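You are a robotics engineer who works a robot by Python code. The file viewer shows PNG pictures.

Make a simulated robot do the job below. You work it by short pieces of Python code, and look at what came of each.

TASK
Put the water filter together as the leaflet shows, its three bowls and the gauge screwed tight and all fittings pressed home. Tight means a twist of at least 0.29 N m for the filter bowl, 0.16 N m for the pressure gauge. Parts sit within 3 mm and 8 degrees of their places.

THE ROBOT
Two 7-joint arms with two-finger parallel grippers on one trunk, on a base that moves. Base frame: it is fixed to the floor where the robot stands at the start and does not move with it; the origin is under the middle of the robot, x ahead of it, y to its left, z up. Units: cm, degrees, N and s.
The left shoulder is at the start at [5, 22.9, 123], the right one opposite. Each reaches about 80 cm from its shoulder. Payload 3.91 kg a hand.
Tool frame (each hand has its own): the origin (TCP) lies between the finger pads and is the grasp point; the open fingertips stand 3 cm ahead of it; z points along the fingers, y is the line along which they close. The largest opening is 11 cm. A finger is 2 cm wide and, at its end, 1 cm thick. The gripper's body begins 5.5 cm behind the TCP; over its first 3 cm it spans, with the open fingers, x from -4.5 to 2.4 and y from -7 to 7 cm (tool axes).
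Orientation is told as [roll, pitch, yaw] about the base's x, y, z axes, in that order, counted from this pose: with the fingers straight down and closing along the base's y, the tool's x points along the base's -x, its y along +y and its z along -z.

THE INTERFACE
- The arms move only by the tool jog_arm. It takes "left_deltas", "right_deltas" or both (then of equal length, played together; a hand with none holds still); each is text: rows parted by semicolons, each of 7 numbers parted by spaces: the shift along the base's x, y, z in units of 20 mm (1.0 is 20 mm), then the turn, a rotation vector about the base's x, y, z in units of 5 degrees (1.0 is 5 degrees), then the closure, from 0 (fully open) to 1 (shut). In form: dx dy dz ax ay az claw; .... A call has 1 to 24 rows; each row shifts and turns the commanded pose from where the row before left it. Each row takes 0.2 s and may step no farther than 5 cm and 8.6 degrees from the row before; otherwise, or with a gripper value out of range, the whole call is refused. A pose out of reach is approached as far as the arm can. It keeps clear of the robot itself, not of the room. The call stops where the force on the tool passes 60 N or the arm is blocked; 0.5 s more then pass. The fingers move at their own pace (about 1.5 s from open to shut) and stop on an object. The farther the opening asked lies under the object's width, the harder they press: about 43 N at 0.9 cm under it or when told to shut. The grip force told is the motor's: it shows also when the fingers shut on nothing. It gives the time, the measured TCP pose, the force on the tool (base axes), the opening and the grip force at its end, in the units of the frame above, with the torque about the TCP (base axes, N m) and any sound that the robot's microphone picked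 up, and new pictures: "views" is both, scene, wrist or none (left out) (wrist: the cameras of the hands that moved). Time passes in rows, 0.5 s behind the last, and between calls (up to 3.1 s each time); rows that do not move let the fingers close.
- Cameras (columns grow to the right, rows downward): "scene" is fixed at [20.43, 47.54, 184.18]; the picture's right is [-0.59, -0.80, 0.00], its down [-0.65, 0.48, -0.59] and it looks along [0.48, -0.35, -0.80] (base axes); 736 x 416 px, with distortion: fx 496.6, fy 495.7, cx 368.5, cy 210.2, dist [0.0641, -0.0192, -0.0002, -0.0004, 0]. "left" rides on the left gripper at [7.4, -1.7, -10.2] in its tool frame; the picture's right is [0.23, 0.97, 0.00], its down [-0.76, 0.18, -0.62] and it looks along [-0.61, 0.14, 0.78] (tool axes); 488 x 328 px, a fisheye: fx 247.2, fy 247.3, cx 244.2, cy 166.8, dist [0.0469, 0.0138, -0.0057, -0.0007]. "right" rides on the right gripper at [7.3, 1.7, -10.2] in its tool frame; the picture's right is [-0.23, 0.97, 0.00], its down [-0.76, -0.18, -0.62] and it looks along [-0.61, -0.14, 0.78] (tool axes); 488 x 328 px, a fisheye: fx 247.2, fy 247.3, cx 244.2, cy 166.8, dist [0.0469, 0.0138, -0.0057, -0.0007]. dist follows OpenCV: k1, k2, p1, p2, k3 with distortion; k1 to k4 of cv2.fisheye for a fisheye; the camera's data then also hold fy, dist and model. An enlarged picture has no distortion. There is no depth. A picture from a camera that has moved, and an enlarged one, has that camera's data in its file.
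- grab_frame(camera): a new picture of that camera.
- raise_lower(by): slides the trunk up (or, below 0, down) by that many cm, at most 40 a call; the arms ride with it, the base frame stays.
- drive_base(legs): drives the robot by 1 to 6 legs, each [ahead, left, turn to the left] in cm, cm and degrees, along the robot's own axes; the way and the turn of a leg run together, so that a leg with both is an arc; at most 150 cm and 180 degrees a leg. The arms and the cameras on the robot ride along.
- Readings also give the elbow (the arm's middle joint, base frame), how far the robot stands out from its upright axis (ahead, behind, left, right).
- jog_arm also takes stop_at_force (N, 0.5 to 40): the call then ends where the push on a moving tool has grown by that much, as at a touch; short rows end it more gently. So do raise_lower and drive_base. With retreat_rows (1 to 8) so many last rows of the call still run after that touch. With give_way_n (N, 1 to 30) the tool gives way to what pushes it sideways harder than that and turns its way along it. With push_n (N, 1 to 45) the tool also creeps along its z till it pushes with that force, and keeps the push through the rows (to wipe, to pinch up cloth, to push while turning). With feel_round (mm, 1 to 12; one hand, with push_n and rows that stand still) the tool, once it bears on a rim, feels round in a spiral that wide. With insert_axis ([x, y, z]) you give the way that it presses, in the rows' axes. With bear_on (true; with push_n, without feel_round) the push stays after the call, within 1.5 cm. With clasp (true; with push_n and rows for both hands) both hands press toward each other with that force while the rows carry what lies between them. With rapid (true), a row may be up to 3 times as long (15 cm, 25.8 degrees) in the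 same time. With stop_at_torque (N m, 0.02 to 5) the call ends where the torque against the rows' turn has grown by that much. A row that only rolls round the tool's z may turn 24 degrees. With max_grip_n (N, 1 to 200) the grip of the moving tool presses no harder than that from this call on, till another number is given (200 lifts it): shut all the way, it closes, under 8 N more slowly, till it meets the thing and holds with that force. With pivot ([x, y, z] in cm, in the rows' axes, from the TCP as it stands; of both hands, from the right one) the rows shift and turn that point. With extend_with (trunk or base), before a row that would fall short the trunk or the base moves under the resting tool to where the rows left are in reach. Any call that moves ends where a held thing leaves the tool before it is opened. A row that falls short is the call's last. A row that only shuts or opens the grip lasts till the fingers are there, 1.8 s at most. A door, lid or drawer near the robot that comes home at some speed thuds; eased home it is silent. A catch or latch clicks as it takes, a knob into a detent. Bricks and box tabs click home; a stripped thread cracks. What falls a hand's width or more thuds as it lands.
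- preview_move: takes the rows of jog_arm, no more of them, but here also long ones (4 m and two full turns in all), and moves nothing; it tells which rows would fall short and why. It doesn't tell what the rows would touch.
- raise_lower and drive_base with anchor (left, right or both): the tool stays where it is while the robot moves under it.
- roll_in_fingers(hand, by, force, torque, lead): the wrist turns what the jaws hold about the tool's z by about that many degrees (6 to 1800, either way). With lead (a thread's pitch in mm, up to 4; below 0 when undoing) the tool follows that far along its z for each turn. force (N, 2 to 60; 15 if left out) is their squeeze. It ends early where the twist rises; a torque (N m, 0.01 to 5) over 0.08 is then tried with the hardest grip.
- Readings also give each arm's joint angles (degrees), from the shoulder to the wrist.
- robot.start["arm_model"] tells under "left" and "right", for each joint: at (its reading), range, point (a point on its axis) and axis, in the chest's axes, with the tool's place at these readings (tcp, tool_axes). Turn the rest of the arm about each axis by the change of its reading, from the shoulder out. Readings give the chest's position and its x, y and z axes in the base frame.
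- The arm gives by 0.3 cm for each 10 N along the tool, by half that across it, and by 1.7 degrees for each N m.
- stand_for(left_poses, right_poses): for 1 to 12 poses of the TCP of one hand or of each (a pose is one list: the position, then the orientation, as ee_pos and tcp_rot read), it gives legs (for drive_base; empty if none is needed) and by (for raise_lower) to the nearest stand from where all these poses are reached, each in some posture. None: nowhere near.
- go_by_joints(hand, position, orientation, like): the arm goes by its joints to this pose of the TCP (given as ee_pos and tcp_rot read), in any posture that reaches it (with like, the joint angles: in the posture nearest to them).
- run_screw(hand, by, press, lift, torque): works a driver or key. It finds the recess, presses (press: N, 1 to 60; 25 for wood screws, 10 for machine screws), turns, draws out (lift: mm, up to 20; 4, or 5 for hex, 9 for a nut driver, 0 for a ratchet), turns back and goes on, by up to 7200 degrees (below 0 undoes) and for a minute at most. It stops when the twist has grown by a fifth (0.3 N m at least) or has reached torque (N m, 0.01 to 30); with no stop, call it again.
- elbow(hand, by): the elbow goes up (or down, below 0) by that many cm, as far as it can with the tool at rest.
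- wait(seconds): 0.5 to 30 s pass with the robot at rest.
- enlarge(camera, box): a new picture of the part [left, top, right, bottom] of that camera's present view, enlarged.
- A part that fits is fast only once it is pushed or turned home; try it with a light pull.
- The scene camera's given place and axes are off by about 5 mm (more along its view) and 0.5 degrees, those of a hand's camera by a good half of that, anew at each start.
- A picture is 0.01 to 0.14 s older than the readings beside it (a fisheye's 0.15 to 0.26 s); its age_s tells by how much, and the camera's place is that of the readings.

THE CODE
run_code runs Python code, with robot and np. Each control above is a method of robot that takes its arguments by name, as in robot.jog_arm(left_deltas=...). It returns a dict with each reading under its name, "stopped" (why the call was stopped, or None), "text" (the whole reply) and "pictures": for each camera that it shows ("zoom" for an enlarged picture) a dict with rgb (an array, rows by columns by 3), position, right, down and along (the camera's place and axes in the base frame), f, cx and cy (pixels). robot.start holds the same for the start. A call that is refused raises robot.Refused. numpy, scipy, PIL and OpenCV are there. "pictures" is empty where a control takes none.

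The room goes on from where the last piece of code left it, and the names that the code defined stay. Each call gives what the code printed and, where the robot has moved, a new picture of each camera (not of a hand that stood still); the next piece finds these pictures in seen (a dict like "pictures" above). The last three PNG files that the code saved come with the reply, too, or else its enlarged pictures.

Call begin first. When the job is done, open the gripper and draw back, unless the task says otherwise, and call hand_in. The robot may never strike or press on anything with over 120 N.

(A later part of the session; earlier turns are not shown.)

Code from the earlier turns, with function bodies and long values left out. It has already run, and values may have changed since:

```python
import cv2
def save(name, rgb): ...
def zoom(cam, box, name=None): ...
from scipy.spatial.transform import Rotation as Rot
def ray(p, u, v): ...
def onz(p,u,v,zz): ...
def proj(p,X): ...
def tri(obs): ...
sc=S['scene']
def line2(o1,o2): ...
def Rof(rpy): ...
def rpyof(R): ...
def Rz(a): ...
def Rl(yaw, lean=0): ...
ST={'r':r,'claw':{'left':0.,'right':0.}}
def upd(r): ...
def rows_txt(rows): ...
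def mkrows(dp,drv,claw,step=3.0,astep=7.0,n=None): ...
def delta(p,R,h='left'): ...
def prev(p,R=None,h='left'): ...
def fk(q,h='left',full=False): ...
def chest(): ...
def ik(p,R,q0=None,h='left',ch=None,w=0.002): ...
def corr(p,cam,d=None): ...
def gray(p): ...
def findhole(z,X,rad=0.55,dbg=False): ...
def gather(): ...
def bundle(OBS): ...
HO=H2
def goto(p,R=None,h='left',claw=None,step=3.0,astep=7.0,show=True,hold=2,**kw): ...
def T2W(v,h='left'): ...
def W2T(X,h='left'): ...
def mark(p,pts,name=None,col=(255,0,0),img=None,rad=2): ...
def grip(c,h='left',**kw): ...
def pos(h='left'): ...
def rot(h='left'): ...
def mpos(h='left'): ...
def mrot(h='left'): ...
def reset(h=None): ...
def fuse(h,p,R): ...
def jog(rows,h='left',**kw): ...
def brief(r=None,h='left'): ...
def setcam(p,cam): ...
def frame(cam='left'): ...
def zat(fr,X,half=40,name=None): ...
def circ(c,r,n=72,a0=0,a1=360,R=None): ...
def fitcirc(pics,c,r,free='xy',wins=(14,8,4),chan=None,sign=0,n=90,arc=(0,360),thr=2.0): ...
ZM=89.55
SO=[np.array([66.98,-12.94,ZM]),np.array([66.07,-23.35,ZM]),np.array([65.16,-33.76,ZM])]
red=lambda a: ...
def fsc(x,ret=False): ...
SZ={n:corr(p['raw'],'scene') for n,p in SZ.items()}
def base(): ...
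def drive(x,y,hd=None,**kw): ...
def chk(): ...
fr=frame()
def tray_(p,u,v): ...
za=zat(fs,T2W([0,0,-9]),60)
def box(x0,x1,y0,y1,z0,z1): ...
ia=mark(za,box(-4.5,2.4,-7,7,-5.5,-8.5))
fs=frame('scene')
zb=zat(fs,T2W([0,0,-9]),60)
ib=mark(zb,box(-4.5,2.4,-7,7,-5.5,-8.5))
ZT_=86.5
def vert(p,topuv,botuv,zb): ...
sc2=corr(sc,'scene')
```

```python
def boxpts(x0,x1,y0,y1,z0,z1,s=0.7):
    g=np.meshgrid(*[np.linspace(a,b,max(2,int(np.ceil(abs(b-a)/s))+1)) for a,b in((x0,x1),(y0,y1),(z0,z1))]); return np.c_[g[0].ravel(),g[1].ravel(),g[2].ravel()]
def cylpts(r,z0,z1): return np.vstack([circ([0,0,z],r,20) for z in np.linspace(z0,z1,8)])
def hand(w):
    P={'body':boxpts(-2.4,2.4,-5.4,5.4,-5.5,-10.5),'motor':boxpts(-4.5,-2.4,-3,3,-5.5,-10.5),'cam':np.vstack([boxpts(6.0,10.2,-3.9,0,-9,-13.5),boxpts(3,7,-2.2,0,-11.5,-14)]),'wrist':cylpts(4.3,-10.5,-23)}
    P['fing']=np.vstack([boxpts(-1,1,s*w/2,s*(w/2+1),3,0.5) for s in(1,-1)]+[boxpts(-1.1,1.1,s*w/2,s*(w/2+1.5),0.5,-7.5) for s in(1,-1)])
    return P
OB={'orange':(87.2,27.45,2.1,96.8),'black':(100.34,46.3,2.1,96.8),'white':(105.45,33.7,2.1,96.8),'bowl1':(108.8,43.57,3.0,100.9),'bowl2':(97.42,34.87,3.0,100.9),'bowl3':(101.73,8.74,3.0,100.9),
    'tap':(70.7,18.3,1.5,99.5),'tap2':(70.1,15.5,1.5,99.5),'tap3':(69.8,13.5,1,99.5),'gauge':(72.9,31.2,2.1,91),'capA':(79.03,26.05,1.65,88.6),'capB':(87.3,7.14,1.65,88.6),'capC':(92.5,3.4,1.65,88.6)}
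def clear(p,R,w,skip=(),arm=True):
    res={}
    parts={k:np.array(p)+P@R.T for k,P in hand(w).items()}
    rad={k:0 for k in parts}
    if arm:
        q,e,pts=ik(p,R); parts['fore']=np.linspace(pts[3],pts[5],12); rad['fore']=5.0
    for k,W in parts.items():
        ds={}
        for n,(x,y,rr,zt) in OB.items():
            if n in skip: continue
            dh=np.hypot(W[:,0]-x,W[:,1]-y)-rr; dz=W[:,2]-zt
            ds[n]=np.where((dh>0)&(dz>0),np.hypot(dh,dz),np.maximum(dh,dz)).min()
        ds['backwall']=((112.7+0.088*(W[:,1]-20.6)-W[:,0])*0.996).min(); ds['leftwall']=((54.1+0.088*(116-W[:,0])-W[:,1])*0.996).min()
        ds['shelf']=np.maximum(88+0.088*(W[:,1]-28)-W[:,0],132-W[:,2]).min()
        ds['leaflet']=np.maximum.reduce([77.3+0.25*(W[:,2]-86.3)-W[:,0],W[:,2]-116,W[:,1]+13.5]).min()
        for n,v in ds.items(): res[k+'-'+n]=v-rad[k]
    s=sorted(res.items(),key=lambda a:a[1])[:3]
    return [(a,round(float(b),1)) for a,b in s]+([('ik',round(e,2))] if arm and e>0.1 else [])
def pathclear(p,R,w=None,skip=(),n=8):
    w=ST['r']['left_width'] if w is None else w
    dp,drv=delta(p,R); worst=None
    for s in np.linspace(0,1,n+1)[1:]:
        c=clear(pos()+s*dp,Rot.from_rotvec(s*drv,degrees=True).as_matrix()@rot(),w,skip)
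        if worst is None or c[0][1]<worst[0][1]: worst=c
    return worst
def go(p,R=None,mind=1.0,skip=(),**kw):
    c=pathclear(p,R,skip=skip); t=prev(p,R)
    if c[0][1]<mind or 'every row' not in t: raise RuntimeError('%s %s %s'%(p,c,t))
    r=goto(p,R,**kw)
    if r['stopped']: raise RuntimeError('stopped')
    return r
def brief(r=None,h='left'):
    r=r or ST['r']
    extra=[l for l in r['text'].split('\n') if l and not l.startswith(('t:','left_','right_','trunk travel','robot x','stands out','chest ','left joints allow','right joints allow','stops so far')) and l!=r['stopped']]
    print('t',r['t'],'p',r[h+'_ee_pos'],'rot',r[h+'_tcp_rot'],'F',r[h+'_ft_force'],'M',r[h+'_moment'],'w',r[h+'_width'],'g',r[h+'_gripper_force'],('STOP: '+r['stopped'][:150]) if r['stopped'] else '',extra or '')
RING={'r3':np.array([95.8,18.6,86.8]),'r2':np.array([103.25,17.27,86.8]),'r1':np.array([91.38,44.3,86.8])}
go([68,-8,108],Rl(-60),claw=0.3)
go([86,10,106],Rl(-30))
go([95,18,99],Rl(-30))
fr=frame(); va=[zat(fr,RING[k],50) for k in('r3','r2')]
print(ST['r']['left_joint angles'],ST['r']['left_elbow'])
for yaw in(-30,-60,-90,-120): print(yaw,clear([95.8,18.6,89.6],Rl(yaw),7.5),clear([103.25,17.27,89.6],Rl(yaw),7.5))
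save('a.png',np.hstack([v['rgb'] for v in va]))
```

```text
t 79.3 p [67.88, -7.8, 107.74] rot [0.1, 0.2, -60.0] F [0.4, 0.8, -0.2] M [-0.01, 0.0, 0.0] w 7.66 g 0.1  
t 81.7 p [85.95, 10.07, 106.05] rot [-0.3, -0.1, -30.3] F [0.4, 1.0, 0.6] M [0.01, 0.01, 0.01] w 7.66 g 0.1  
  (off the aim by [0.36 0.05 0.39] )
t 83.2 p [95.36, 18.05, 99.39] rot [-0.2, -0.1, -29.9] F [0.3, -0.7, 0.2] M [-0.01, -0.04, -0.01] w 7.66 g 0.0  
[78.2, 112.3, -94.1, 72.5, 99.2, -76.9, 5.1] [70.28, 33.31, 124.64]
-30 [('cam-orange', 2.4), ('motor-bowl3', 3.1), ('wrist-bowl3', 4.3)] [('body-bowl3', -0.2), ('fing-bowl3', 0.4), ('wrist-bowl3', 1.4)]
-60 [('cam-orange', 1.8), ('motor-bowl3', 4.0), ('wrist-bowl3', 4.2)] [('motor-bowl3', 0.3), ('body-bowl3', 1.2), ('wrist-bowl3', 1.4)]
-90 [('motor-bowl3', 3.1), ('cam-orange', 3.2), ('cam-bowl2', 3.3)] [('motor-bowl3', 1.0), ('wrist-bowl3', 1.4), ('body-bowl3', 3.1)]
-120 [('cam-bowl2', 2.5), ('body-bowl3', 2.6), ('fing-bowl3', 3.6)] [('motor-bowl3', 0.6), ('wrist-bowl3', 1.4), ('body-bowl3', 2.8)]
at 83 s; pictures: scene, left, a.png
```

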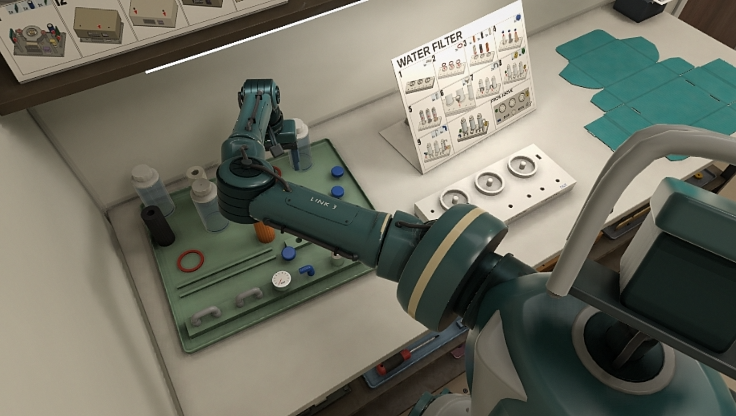

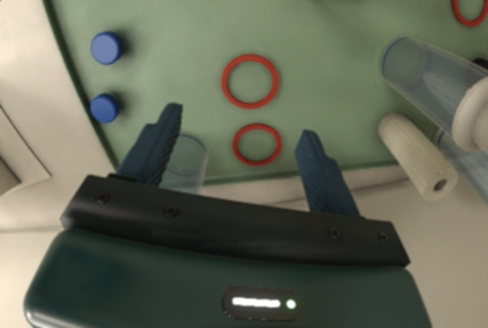

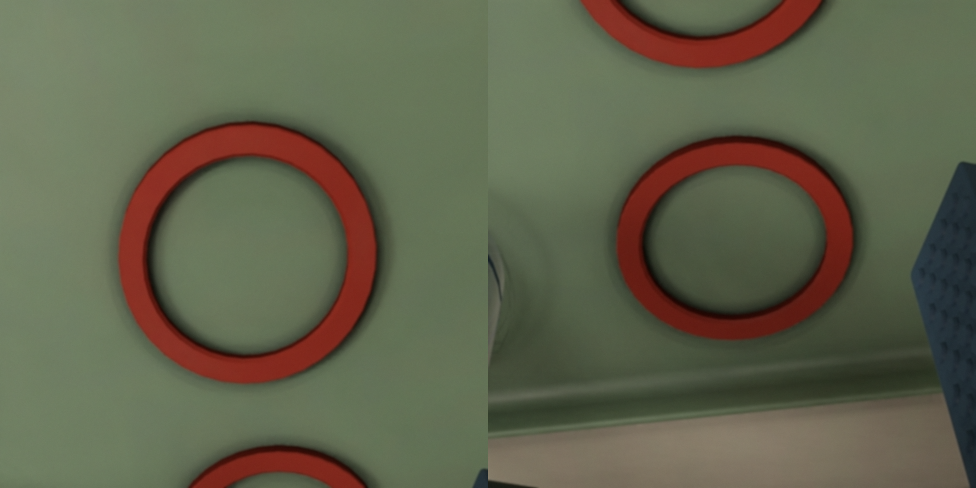

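```python
def hold(n=2,h='left'):
    r=jog([[0]*6+[ST['claw'][h]]]*n,h); return r
hold(3); brief()
go([95.8,18.6,92.5],Rl(-30),hold=4)
fr=frame(); vb=[zat(fr,RING[k],70) for k in('r3','r2')]
for i,k in enumerate(('r3','r2')):
    print(fitcirc([vb[i]],RING[k],2.84,'xyr',chan=red,sign=-1,wins=(25,10,4)),fitcirc([va[i]],RING[k],2.84,'xyr',chan=red,sign=-1,wins=(25,10,4)))
save('a.png',np.hstack([mark(v,circ(RING[k],2.84,24)) for v,k in zip(vb,('r3','r2'))]))
```

```text
t 83.8 p [95.37, 18.04, 99.38] rot [-0.2, -0.1, -29.9] F [0.4, 0.1, 0.1] M [0.01, -0.02, -0.02] w 7.66 g 0.0  
t 85.3 p [95.67, 18.45, 92.32] rot [0.1, 0.1, -29.7] F [-0.4, 0.0, 0.1] M [0.02, -0.02, -0.02] w 7.66 g 0.1  
(array([103.649,  19.986,  86.8  ,  11.208]), (1.0, 2)) (array([95.713, 18.659, 86.8  ,  2.852]), (1.0, 90))
(array([103.362,  17.434,  86.8  ,   2.847]), (0.91, 64)) (array([103.165,  17.321,  86.8  ,   2.843]), (0.94, 83))
at 85 s; pictures: scene, left, a.png
```

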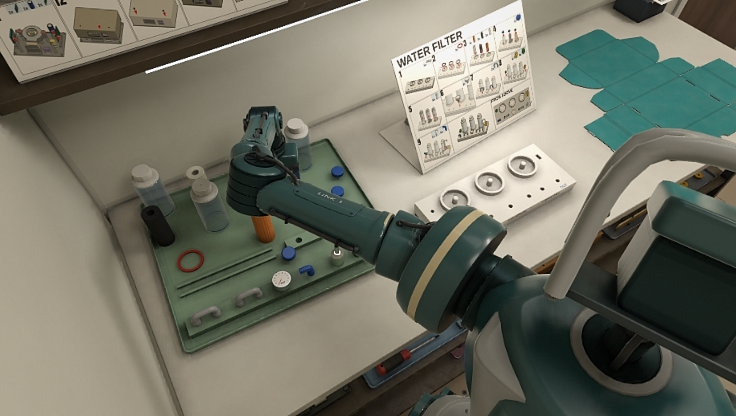

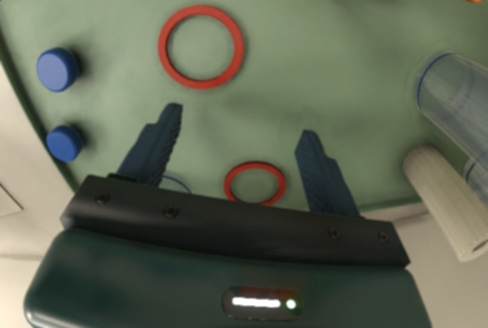

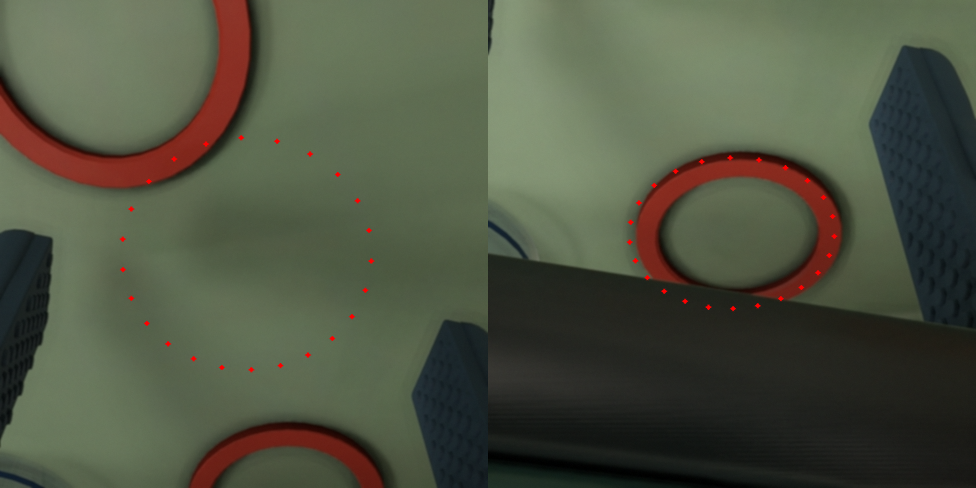

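```python
print(ST['r']['text'])
X=onz(fr,200,47,86.8); v1=zat(fr,X,60); print(fitcirc([v1],X,2.84,'xyr',chan=red,sign=-1,wins=(25,10,4)))
r=upd(robot.wait(seconds=2)); brief()
fr=frame(); v2=zat(fr,X,60); x,q=fitcirc([v2],X,2.84,'xyr',chan=red,sign=-1,wins=(25,10,4)); print(x,q)
fs=frame('scene'); z=zat(fs,[90,15,87],70,'b.png')
save('a.png',np.hstack([v1['rgb'],v2['rgb']]))
```

```text
t: 85.3
left_ee_pos: [95.67, 18.45, 92.32]
left_tcp_rot: [0.1, 0.1, -29.7]
left_ft_force: [-0.4, 0.0, 0.1]
left_mean force: [-0.02, 0.17, -0.4]
left_moment: [0.02, -0.02, -0.02]
left_width: 7.66
left_gripper_force: 0.1
left_joint angles: [77.8, 107.5, -107.2, 67.4, 105.5, -65.3, 2.2]
left_elbow: [71.27, 31.2, 123.31]
right_ee_pos: [18.91, -25.49, 114.25]
right_tcp_rot: [0.1, 0.0, -76.1]
right_ft_force: [-1.1, 0.5, 1.1]
right_mean force: [-0.24, 0.01, 0.41]
right_moment: [0.02, 0.04, 0.02]
right_width: 11.01
right_gripper_force: 0.1
right_joint angles: [98.2, 35.9, -79.2, 109.8, -78.2, 102.2, -104.1]
right_elbow: [-10.6, -23.57, 126.63]
left joints allow a turn about the tool's z of: [170.0, -170.0]
trunk travel left (down, up): [-45.0, 5.3]
robot x, y, heading: [20.48, 15.95, -76.2]
stands out: [44.5, 29.5, 79.1, 45.7]
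chest position: [20.43, 16.02, 122.33]
chest axes: [[0.2427, -0.9701, 0.0002], [0.9701, 0.2427, 0.0001], [-0.0001, 0.0002, 1.0]]
stops so far: 1
(array([90.541, 17.326, 86.8  ,  2.857]), (1.0, 90))
t 87.3 p [95.69, 18.41, 92.31] rot [0.1, 0.1, -29.7] F [-0.3, 0.6, 0.7] M [0.0, -0.02, -0.01] w 7.66 g 0.0  
[90.194 17.234 86.8    2.852] (1.0, 90)
at 87 s; pictures: scene, b.png, a.png
```

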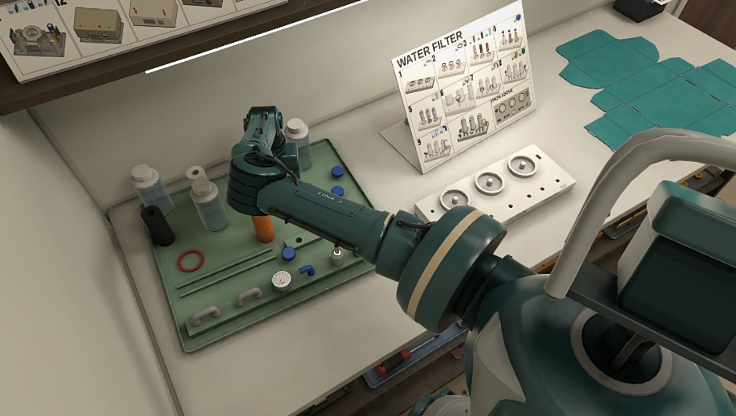

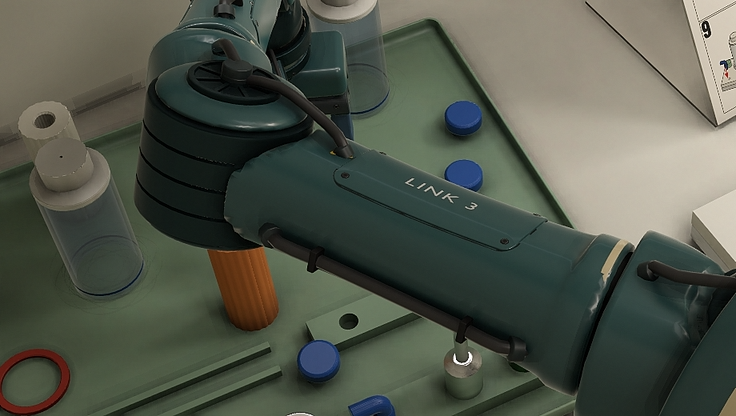

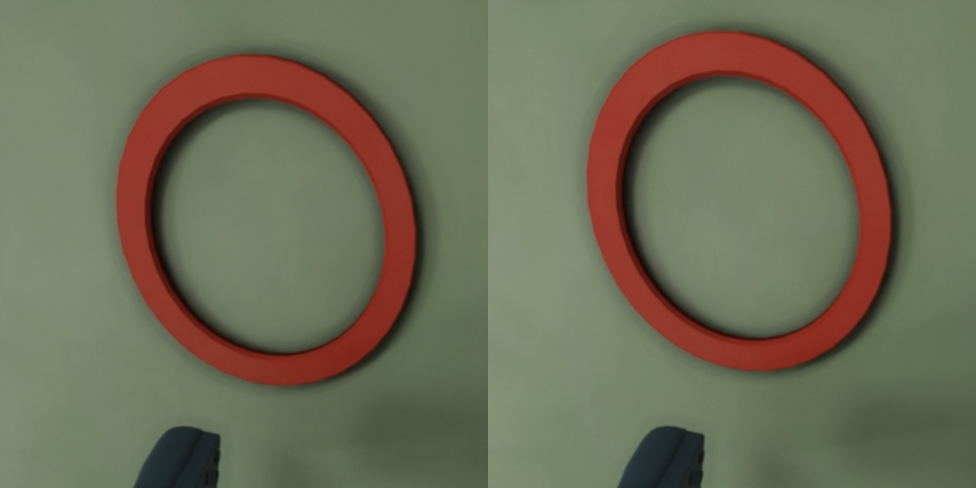

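```python
def findring(X,wins=(30,10,4)):
    fr=frame(); v=zat(fr,X,65); x,q=fitcirc([v],X,2.85,'xyr',chan=red,sign=-1,wins=wins); print('ring',x,q); return x[:3],q,v
RING['r3'],q,v=findring([90.2,17.2,86.8])
for yaw in(0,-15,-30): print(yaw,clear(RING['r3']+[0,0,2.7],Rl(yaw),7.5))
go(RING['r3']+[0,0,5.5],Rl(-5),hold=4)
X,q,v=findring(RING['r3']); save('a.png',v['rgb'])
```

```text
ring [90.195 17.235 86.8    2.853] (1.0, 90)
0 [('body-orange', 2.8), ('fing-orange', 3.2), ('fing-capB', 3.5)]
-15 [('body-orange', 2.7), ('fing-capB', 3.6), ('fing-orange', 3.8)]
-30 [('fing-capB', 3.5), ('body-orange', 3.5), ('fing-orange', 4.8)]
t 89.0 p [89.97, 17.26, 92.15] rot [0.0, 0.0, -5.1] F [0.2, -0.1, 0.2] M [-0.01, -0.02, 0.0] w 7.66 g 0.1  
ring [90.103 17.158 86.8    2.832] (0.89, 84)
at 89 s; pictures: scene, left, a.png
```

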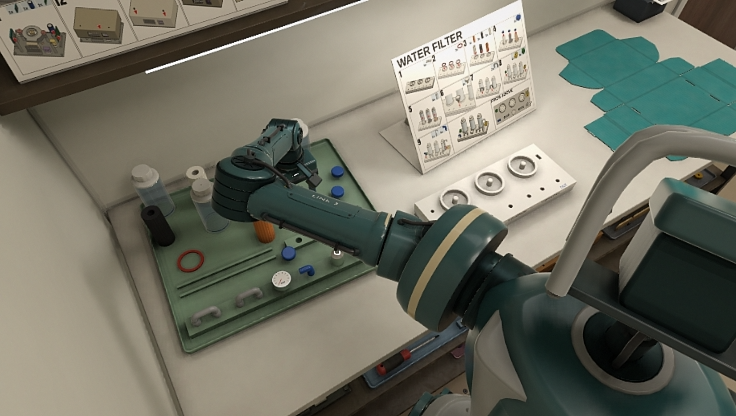

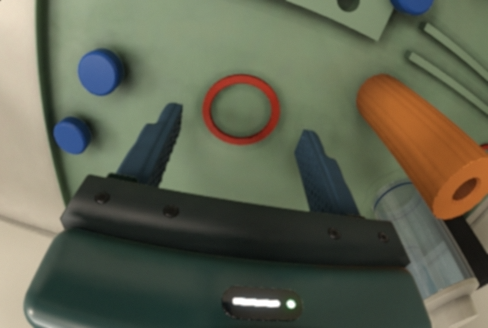

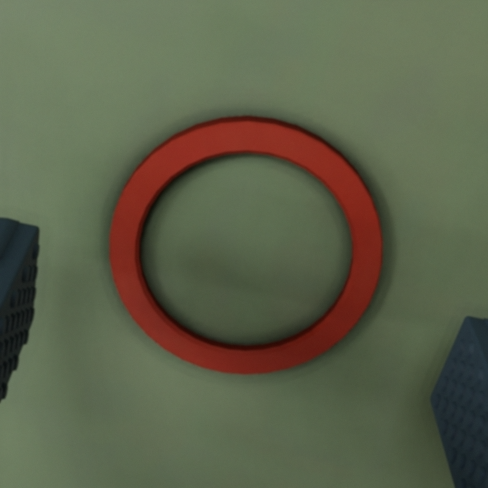

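```python
def touch(dist,f=3,step=0.1,dirv=(0,0,-1),h='left',**kw):
    r=jog(mkrows(np.array(dirv,float)*dist,[0,0,0],ST['claw'][h],step=step),h,stop_at_force=f,**kw); brief(r,h); return r
goto([X[0],X[1],90.3],Rl(-5))
r=touch(1.5); print(pos())
fr=frame(); X2,q,v=findring(X); print(W2T(X2)); save('a.png',v['rgb'])
```

```text
t 89.8 p [90.18, 17.32, 90.29] rot [0.0, 0.0, -5.2] F [-0.3, 0.2, 0.0] M [0.0, 0.0, 0.02] w 7.66 g 0.1  
t 92.5 p [89.99, 17.17, 89.43] rot [0.0, 0.1, -5.2] F [-0.4, -0.1, 0.8] M [-0.01, 0.01, -0.02] w 7.66 g 0.0 STOP: stopped in row 11 (left hand): the force on the tool changed by as much as was asked; the commanded pose now lies on the row's line, as far along as t 
[90.119 17.191 89.43 ]
ring [90.148 17.14  86.8    2.818] (0.95, 83)
[-0.072 -0.053  2.618]
at 93 s; pictures: scene, left, a.png
```

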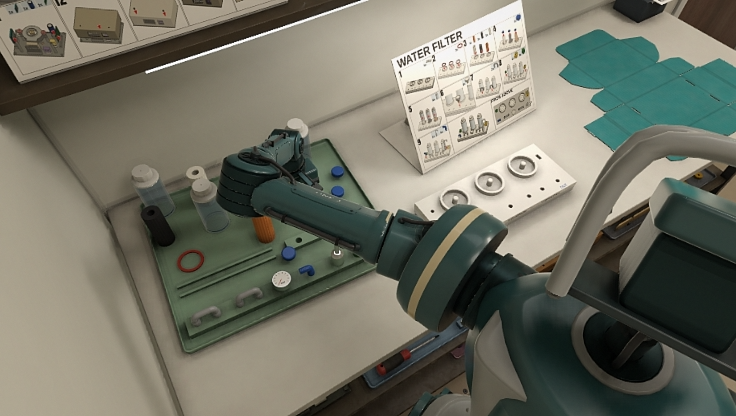

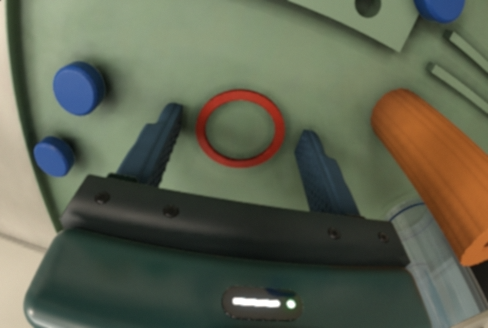

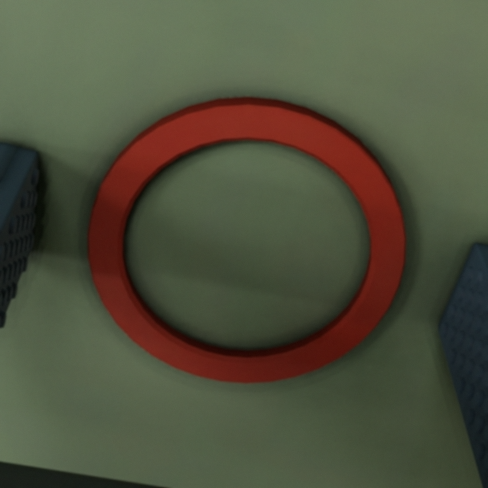

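```python
ZTR=86.45
goto(pos()+[0,0,0.04],None,hold=0)
r=grip(1.0,max_grip_n=12)
r=hold(2); brief()
goto(pos()+[0,0,4],None,step=1)
def toolpic(p):
    q=dict(p); R=p['raw']['tR']; q['position']=R.T@(p['position']-p['raw']['tp'])
    for k in('right','down','along'): q[k]=R.T@p[k]
    return q
def held_ring():
    fr=frame(); v=zat(fr,T2W([0,0,2.8]),65); tv=toolpic(v)
    x,q=fitcirc([tv],[0,0,2.8],2.83,'xyz',chan=red,sign=-1,wins=(25,10,4)); print('in hand',x,q)
    mark(tv,circ(x[:3],x[3],24),'a.png',col=(0,255,255),rad=1); return x[:3]
hr=held_ring()
```

```text
t 92.8 p [90.0, 17.17, 89.43] rot [0.0, 0.1, -5.2] F [-1.3, 0.2, -0.7] M [-0.03, 0.0, -0.02] w 7.66 g 0.1  
t 95.0 p [90.0, 17.16, 89.45] rot [0.0, 0.0, -5.2] F [0.3, -0.6, 0.6] M [-0.02, 0.0, -0.01] w 5.62 g 7.5  
t 95.5 p [90.0, 17.17, 89.45] rot [0.0, 0.0, -5.2] F [-0.2, -1.0, -0.3] M [0.02, 0.0, 0.0] w 5.62 g 7.2  
t 96.8 p [89.92, 17.16, 93.57] rot [0.0, 0.0, -5.2] F [-0.1, 0.8, 0.9] M [-0.01, 0.0, 0.03] w 5.62 g 7.5  
in hand [ 0.042 -0.016  2.515  2.83 ] (0.6, 83)
at 97 s; pictures: scene, left, a.png
```

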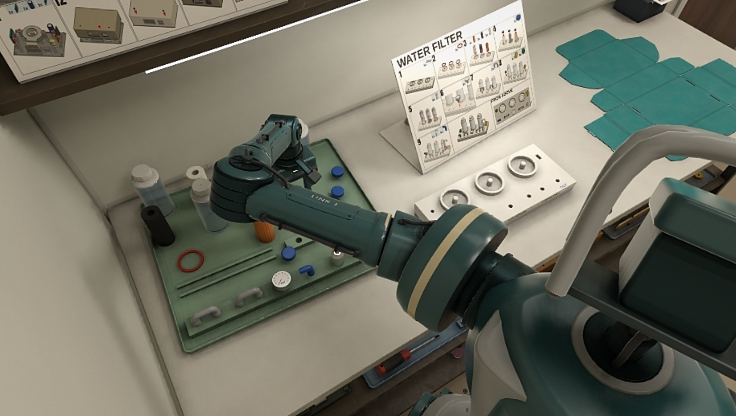

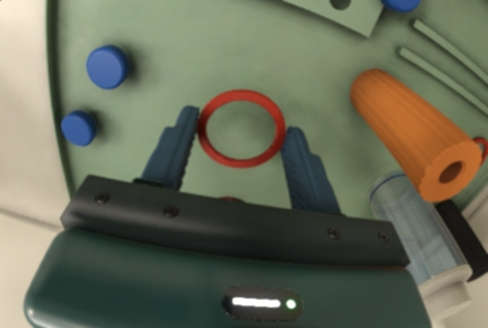

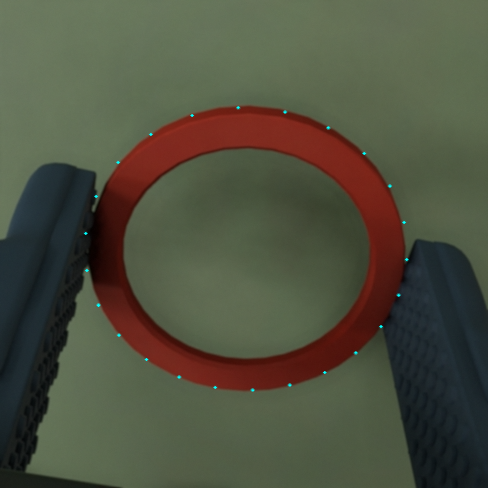

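```python
def held_ring(name='a.png'):
    fr=frame(); v=zat(fr,T2W([0,0,2.8]),65); tv=toolpic(v)
    x,q=fitcirc([tv],[0,0,2.85],2.83,'xyr',chan=red,sign=-1,wins=(25,10,6))
    xi,qi=fitcirc([tv],x[:3],2.2,'xyr',chan=red,sign=1,wins=(15,10,6))
    print('in hand',x,q,xi,qi); return (x[:3]+xi[:3])/2,v
hr,_=held_ring()
go([88,12,104],Rl(-5)); go([72,-6,102],Rl(-5))
def findsock(k,z=90.68,fr=None,half=70):
    fr=fr or frame(); X=np.r_[SO[k][:2],z]; v=zat(fr,X,half)
    x,q=fitcirc([v],X,3.57,'xy',wins=(8,5,3),sign=-1,thr=1.5); print('socket',k,x[:2]-SO[k][:2],q); return x[:3],v
go(SO[0]+[0,0,8.5],Rl(-5),hold=3)
xs,v=findsock(0); hr,v2=held_ring()
save('a.png',np.hstack([mark(v,circ(xs,3.57,36),rad=1),v2['rgb']]))
```

```text
in hand [-0.149  0.027  2.85   2.9  ] (0.61, 87) [-0.091  0.014  2.85   2.189] (0.74, 90)
t 98.2 p [87.76, 12.02, 103.78] rot [0.1, 0.0, -5.2] F [0.1, -0.1, 0.1] M [-0.02, 0.01, 0.0] w 5.62 g 7.2  
t 100.5 p [71.99, -6.14, 102.04] rot [0.0, 0.0, -5.2] F [-0.1, 0.1, -0.1] M [0.02, -0.02, 0.0] w 5.62 g 7.5  
t 102.0 p [67.1, -12.92, 98.11] rot [0.1, 0.0, -4.5] F [0.9, 0.7, -0.1] M [-0.02, 0.04, 0.01] w 5.62 g 7.3  
socket 0 [-0.12  0.05] (0.96, 75)
in hand [-0.149  0.028  2.85   2.893] (0.6, 90) [-0.099  0.019  2.85   2.195] (0.74, 90)
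at 102 s; pictures: scene, left, a.png
```

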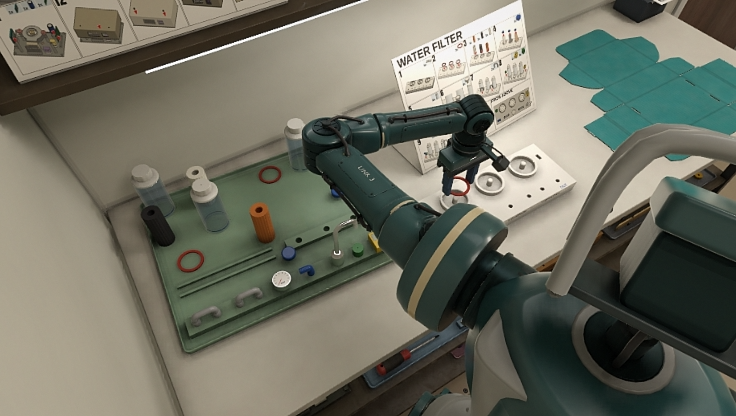

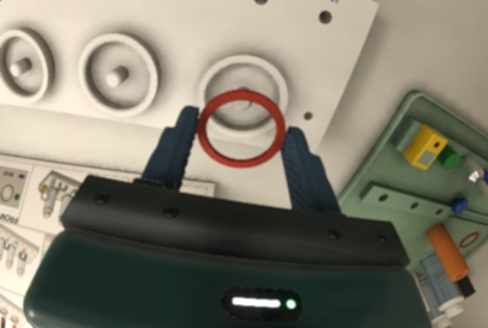

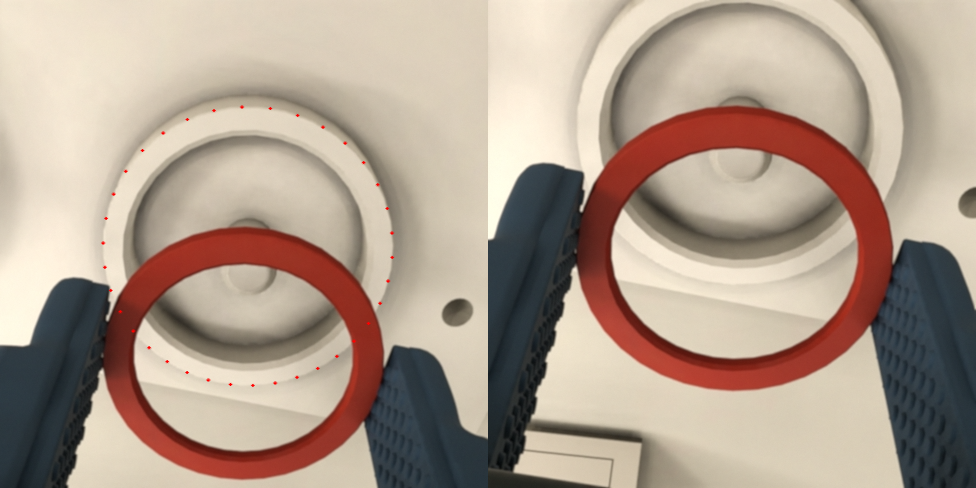

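```python
def over(X,held,z,R,**kw):
    off=R@np.array([held[0],held[1],0]); return goto([X[0]-off[0],X[1]-off[1],z],R,**kw)
over(xs,hr,94.2,Rl(-5),step=1.5)
xs,v=findsock(0); print('in tool',W2T(xs),hr)
over(xs,hr,94.1,Rl(-5))
touch(0.8)
xs,v=findsock(0); print('in tool',W2T(xs),hr)
save('a.png',cv2.resize(mark(v,circ(xs,3.57,36),rad=1),None,fx=1.5,fy=1.5))
```

```text
t 103.1 p [66.7, -12.9, 94.04] rot [0.1, 0.0, -4.5] F [-0.1, 0.0, 0.4] M [-0.01, -0.01, -0.01] w 5.62 g 7.1  
socket 0 [-0.09   0.094] (0.9, 39)
in tool [-0.156  0.083  3.487] [-0.124  0.023  2.85 ]
t 103.8 p [66.75, -12.8, 94.12] rot [-0.1, 0.0, -5.2] F [0.1, -0.2, -1.0] M [0.01, 0.03, -0.03] w 5.62 g 7.6  
t 105.6 p [66.62, -12.84, 93.82] rot [-0.1, 0.0, -5.2] F [-0.5, 0.0, 1.1] M [0.0, -0.02, 0.03] w 5.62 g 6.9 STOP: stopped in row 7 (left hand): the force on the tool changed by as much as was asked; the commanded pose now lies on the row's line, as far along as th 
socket 0 [0.067 0.089] (0.97, 63)
in tool [-0.316  0.021  3.14 ] [-0.124  0.023  2.85 ]
at 106 s; pictures: scene, left, a.png
```

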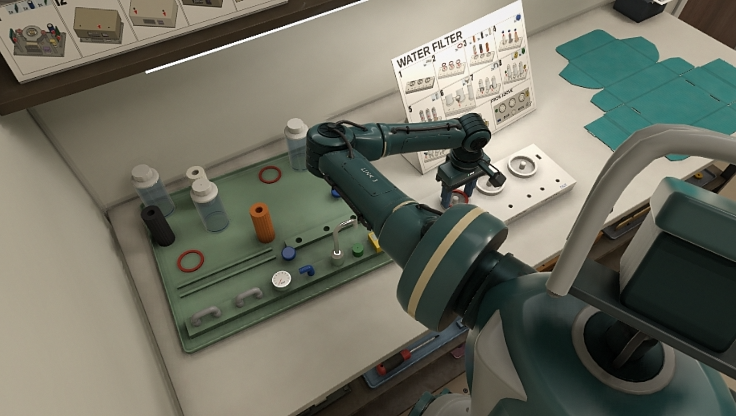

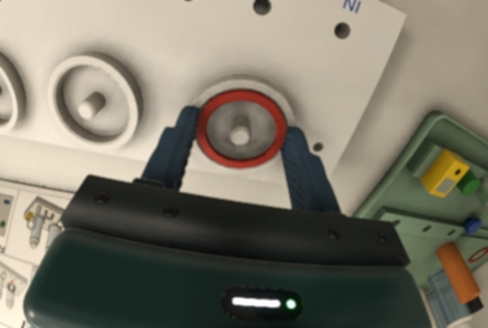

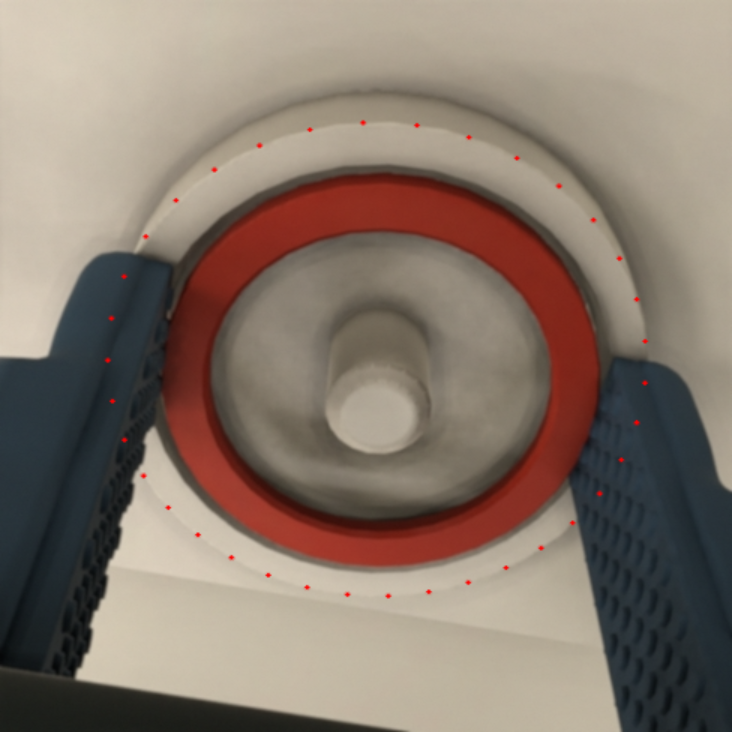

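```python
def rim_in_tool():
    fr=frame(); v=zat(fr,T2W([0,0,3]),70); tv=toolpic(v)
    x,q=fitcirc([tv],[-0.15,0,3.0],3.57,'xy',wins=(8,5,3),sign=-1,thr=1.5); print('rim in tool',x,q); return x[:3]
xt=rim_in_tool(); e=xt-hr; e[2]=0
goto(pos()+rot()@e+[0,0,0.04],None,hold=1)
xt=rim_in_tool()
r=grip(0.36); r=hold(2)
goto(pos()+[0,0,3],None)
fr=frame(); v=zat(fr,SO[0],60); save('a.png',cv2.resize(v['rgb'],None,fx=1.5,fy=1.5))
```

```text
rim in tool [-0.211 -0.004  3.     3.57 ] (0.78, 45)
t 106.1 p [66.74, -12.84, 93.8] rot [-0.1, 0.0, -5.2] F [-0.4, 0.3, 0.3] M [0.01, 0.03, 0.03] w 5.62 g 7.6  
rim in tool [-0.144 -0.025  3.     3.57 ] (0.38, 64)
t 106.9 p [66.75, -12.83, 93.8] rot [-0.1, 0.0, -5.2] F [-0.8, -0.1, 0.0] M [-0.02, 0.01, 0.0] w 7.01 g 0.0  
t 108.1 p [66.48, -12.9, 96.93] rot [-0.1, 0.0, -5.2] F [-0.5, 0.5, 0.5] M [0.0, 0.01, 0.02] w 7.01 g 0.1
at 108 s; pictures: scene, left, a.png
```

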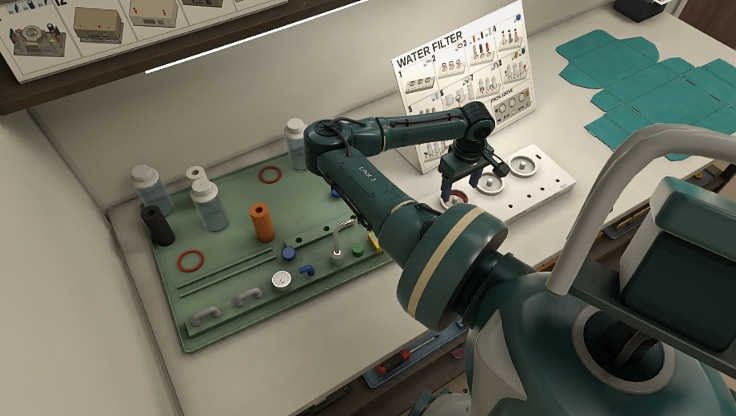

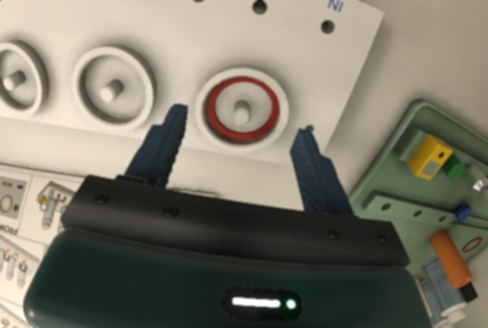

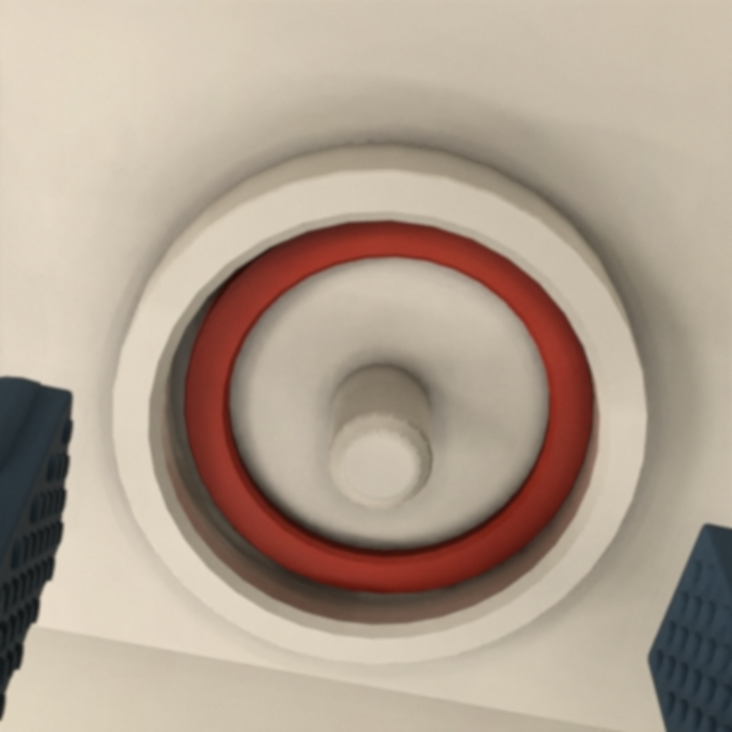

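```python
x,q=fitcirc([v],SO[0]+[0,0,0.2],2.2,'xyz',chan=red,sign=1,wins=(20,8,5)); print(x,q)
def press_ring(k,yaw,f=8):
    fr=frame(); xs,_=findsock(k,fr=fr)
    goto([xs[0],xs[1],94.6],Rl(yaw),claw=1-3.25/11,hold=4)
    xs,_=findsock(k)
    goto([xs[0],xs[1],94.3],Rl(yaw),hold=1)
    touch(2.0,f=f)
    z=zat(frame(),SO[k],70)
    goto(pos()+[0,0,3.5],None,hold=1); return z
z=press_ring(0,-5); save('a.png',z['rgb'])
```

```text
[ 67.014 -12.714  90.042   2.2  ] (1.0, 90)
socket 0 [0.179 0.11 ] (0.95, 87)
t 109.6 p [67.07, -12.65, 94.67] rot [0.2, 0.1, -4.7] F [-0.5, 1.0, 0.6] M [-0.02, 0.06, -0.02] w 5.19 g 0.0  
socket 0 [0.079 0.113] (0.89, 65)
t 110.7 p [67.1, -12.91, 94.26] rot [0.2, 0.1, -4.7] F [-0.1, -0.3, -0.1] M [0.0, 0.02, 0.04] w 3.41 g 0.1  
t 114.8 p [67.24, -12.83, 92.95] rot [0.1, 0.1, -4.8] F [0.5, -0.1, 0.5] M [0.03, 0.01, 0.0] w 3.24 g 0.0 STOP: stopped in row 18 (left hand): the force on the tool changed by as much as was asked; the commanded pose now lies on the row's line, as far along as t 
t 115.7 p [67.22, -12.66, 96.35] rot [-0.1, 0.1, -4.8] F [-0.6, -0.2, 0.0] M [-0.01, -0.01, -0.02] w 3.24 g 0.0
at 116 s; pictures: scene, left, a.png
```

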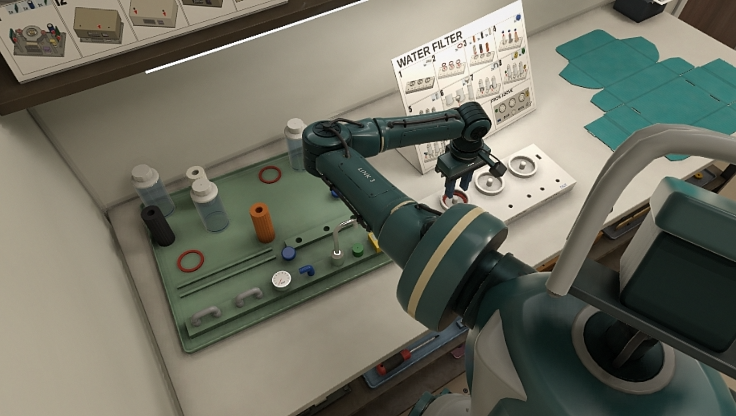

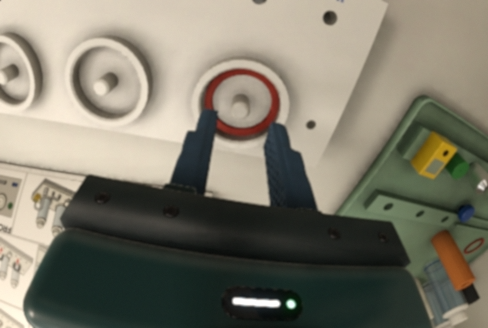

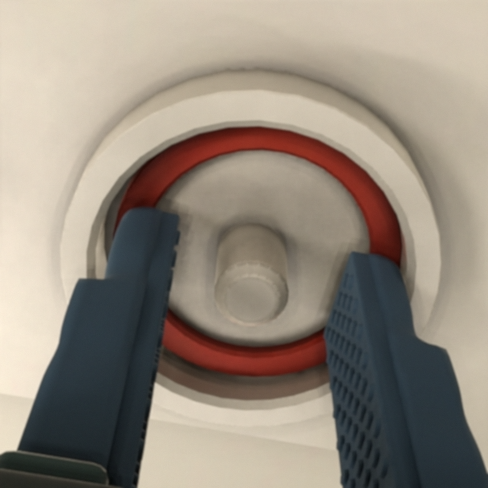

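```python
import functools
def findsock(k,z=90.78,fr=None,half=70):
    fr=fr or frame(); X=np.r_[SO[k][:2],z]; v=zat(fr,X,half)
    x,q=fitcirc([v],X,3.57,'xy',wins=(8,5,3),sign=-1,thr=1.5); print('socket',k,x[:2]-SO[k][:2],q); return x[:3],v
def findring(X,wins=(30,10,6)):
    X=np.r_[X[:2],86.6]; fr=frame(); v=zat(fr,X,65); x,q=fitcirc([v],X,2.88,'xyr',chan=red,sign=-1,wins=wins); print('ring',x,q)
    if q[1]<50 or abs(x[3]-2.88)>0.1: save('a.png',v['rgb']); raise RuntimeError('ring not found')
    return x[:3],q,v
go([72,-6,105],Rl(-20),claw=0.33)
go([90,14,106],Rl(-60))
go([100,18,104],Rl(-90))
X,q,v=findring(RING['r2'])
print(prev(X+[0,0,3],Rl(-90)))
fr=frame(); zb=zat(fr,[101.7,8.7,88],50)
save('a.png',np.hstack([v['rgb'],mark(zb,circ([101.73,8.74,87.15],2.85,24))]))
```

```text
t 117.1 p [71.7, -5.93, 104.85] rot [0.1, -0.1, -20.0] F [0.7, 0.2, 0.2] M [0.01, -0.01, 0.02] w 7.35 g 0.0  
t 119.3 p [89.91, 13.88, 105.96] rot [-0.4, 0.2, -60.2] F [0.1, 0.9, 0.2] M [0.0, 0.0, -0.03] w 7.35 g 0.1  
t 120.9 p [100.23, 18.02, 104.25] rot [-0.3, -0.2, -90.0] F [0.9, -0.2, 0.1] M [0.0, 0.03, 0.01] w 7.35 g 0.0  
ring [103.194  17.454  86.6     2.844] (1.0, 90)
every row is in reach
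at 121 s; pictures: scene, left, a.png
```

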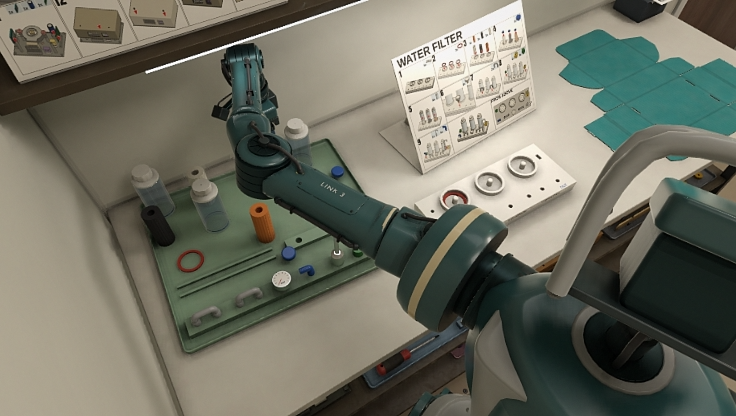

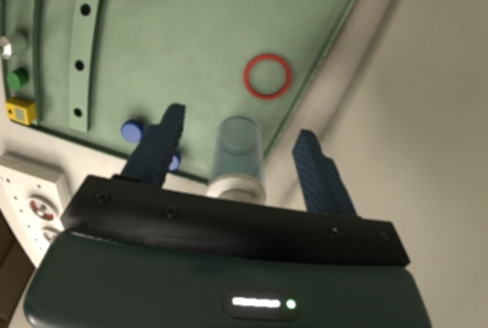

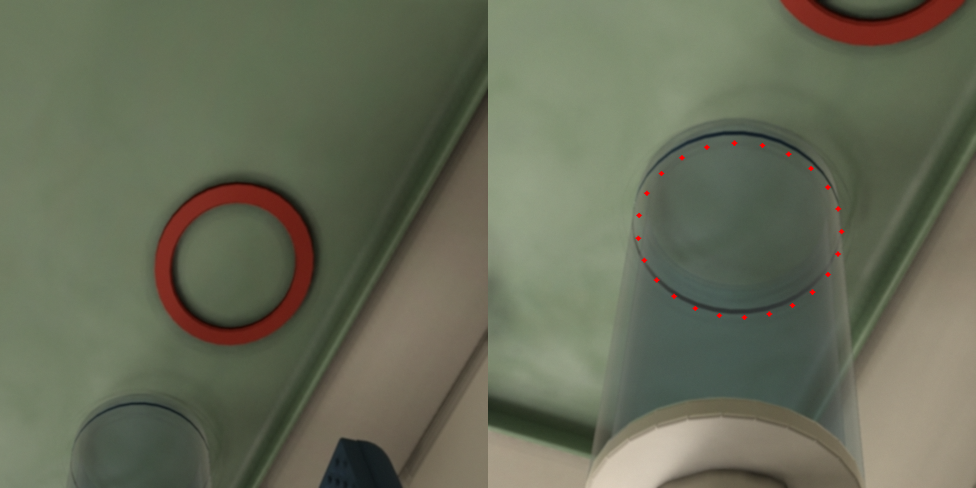

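```python
print(onz(v,368,235,86.45),onz(v,405,235,87.6),onz(v,420,235,87.6),onz(v,300,370,86.45),onz(v,330,380,87.6))
OB['bowl3']=(101.7,8.95,3.0,100.9)
go([X[0],X[1],99],Rl(-90),claw=0.4,mind=0.7,step=1.5)
X,q,v=findring(X); print(ST['r']['left_joint angles'])
save('a.png',cv2.resize(mark(v,[[x,17.4,86.45] for x in(106.5,107,107.5,108,108.5)]),None,fx=1.5,fy=1.5))
```

```text
[107.517  19.601  86.45 ] [108.371  20.126  87.6  ] [108.866  20.239  87.6  ] [106.88   14.245  86.45 ] [107.789  14.576  87.6  ]
t 122.4 p [103.32, 17.49, 99.09] rot [0.1, 0.1, -90.0] F [-1.2, -0.7, 0.6] M [0.0, -0.01, -0.02] w 6.55 g 0.2  
ring [103.261  17.341  86.6     2.849] (1.0, 90)
[66.3, 93.1, -86.1, 34.9, 107.0, -79.8, -73.7]
at 122 s; pictures: scene, left, a.png
```

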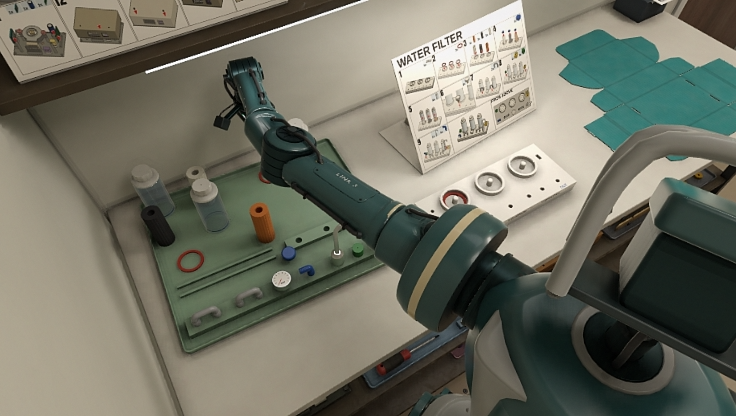

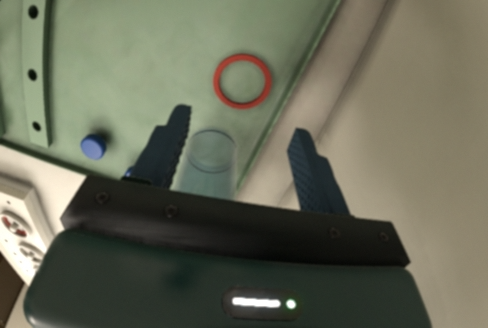

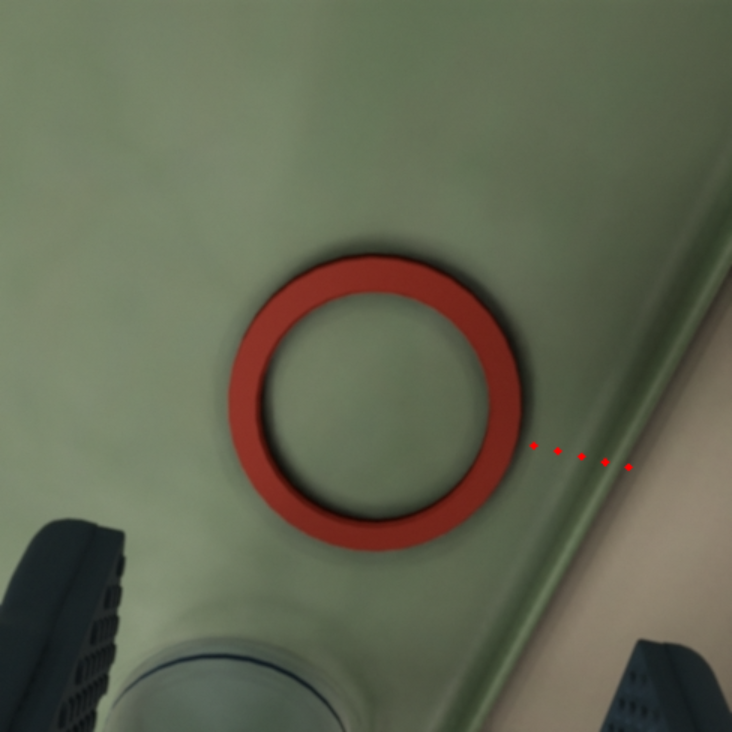

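```python
go([X[0]-0.15,X[1],92],Rl(-99),mind=0.6,step=1.0,stop_at_force=6)
X,q,v=findring(X); print(W2T(X))
goto([X[0]-0.15,X[1],90.6],Rl(-99),step=0.5,stop_at_force=5)
X,q,v=findring(X); print(W2T(X))
if abs(W2T(X)[1])<0.3:
    touch(1.6); print(pos())
X,q,v=findring(X); print(W2T(X)); save('a.png',v['rgb'])
```

```text
t 125.9 p [103.31, 17.48, 92.14] rot [0.1, -0.1, -98.9] F [0.6, 0.0, 0.4] M [0.01, -0.03, -0.01] w 6.55 g 0.0  
ring [103.253  17.31   86.6     2.853] (1.0, 90)
[-0.048  0.107  5.429]
t 127.0 p [103.38, 17.27, 90.46] rot [0.1, -0.1, -98.9] F [0.4, 0.2, -0.3] M [-0.02, 0.0, -0.02] w 6.55 g 0.0  
ring [103.223  17.234  86.6     2.853] (1.0, 90)
[-0.069  0.05   3.991]
t 130.3 p [103.12, 17.3, 89.39] rot [0.1, 0.0, -98.9] F [-0.5, 0.0, 0.4] M [0.02, 0.06, -0.01] w 6.55 g 0.6 STOP: stopped in row 14 (left hand): the force on the tool changed by as much as was asked; the commanded pose now lies on the row's line, as far along as t 
[103.183  17.312  89.39 ]
ring [103.326  17.326  86.6     2.841] (0.99, 90)
[0.064 0.144 2.772]
at 130 s; pictures: scene, left, a.png
```

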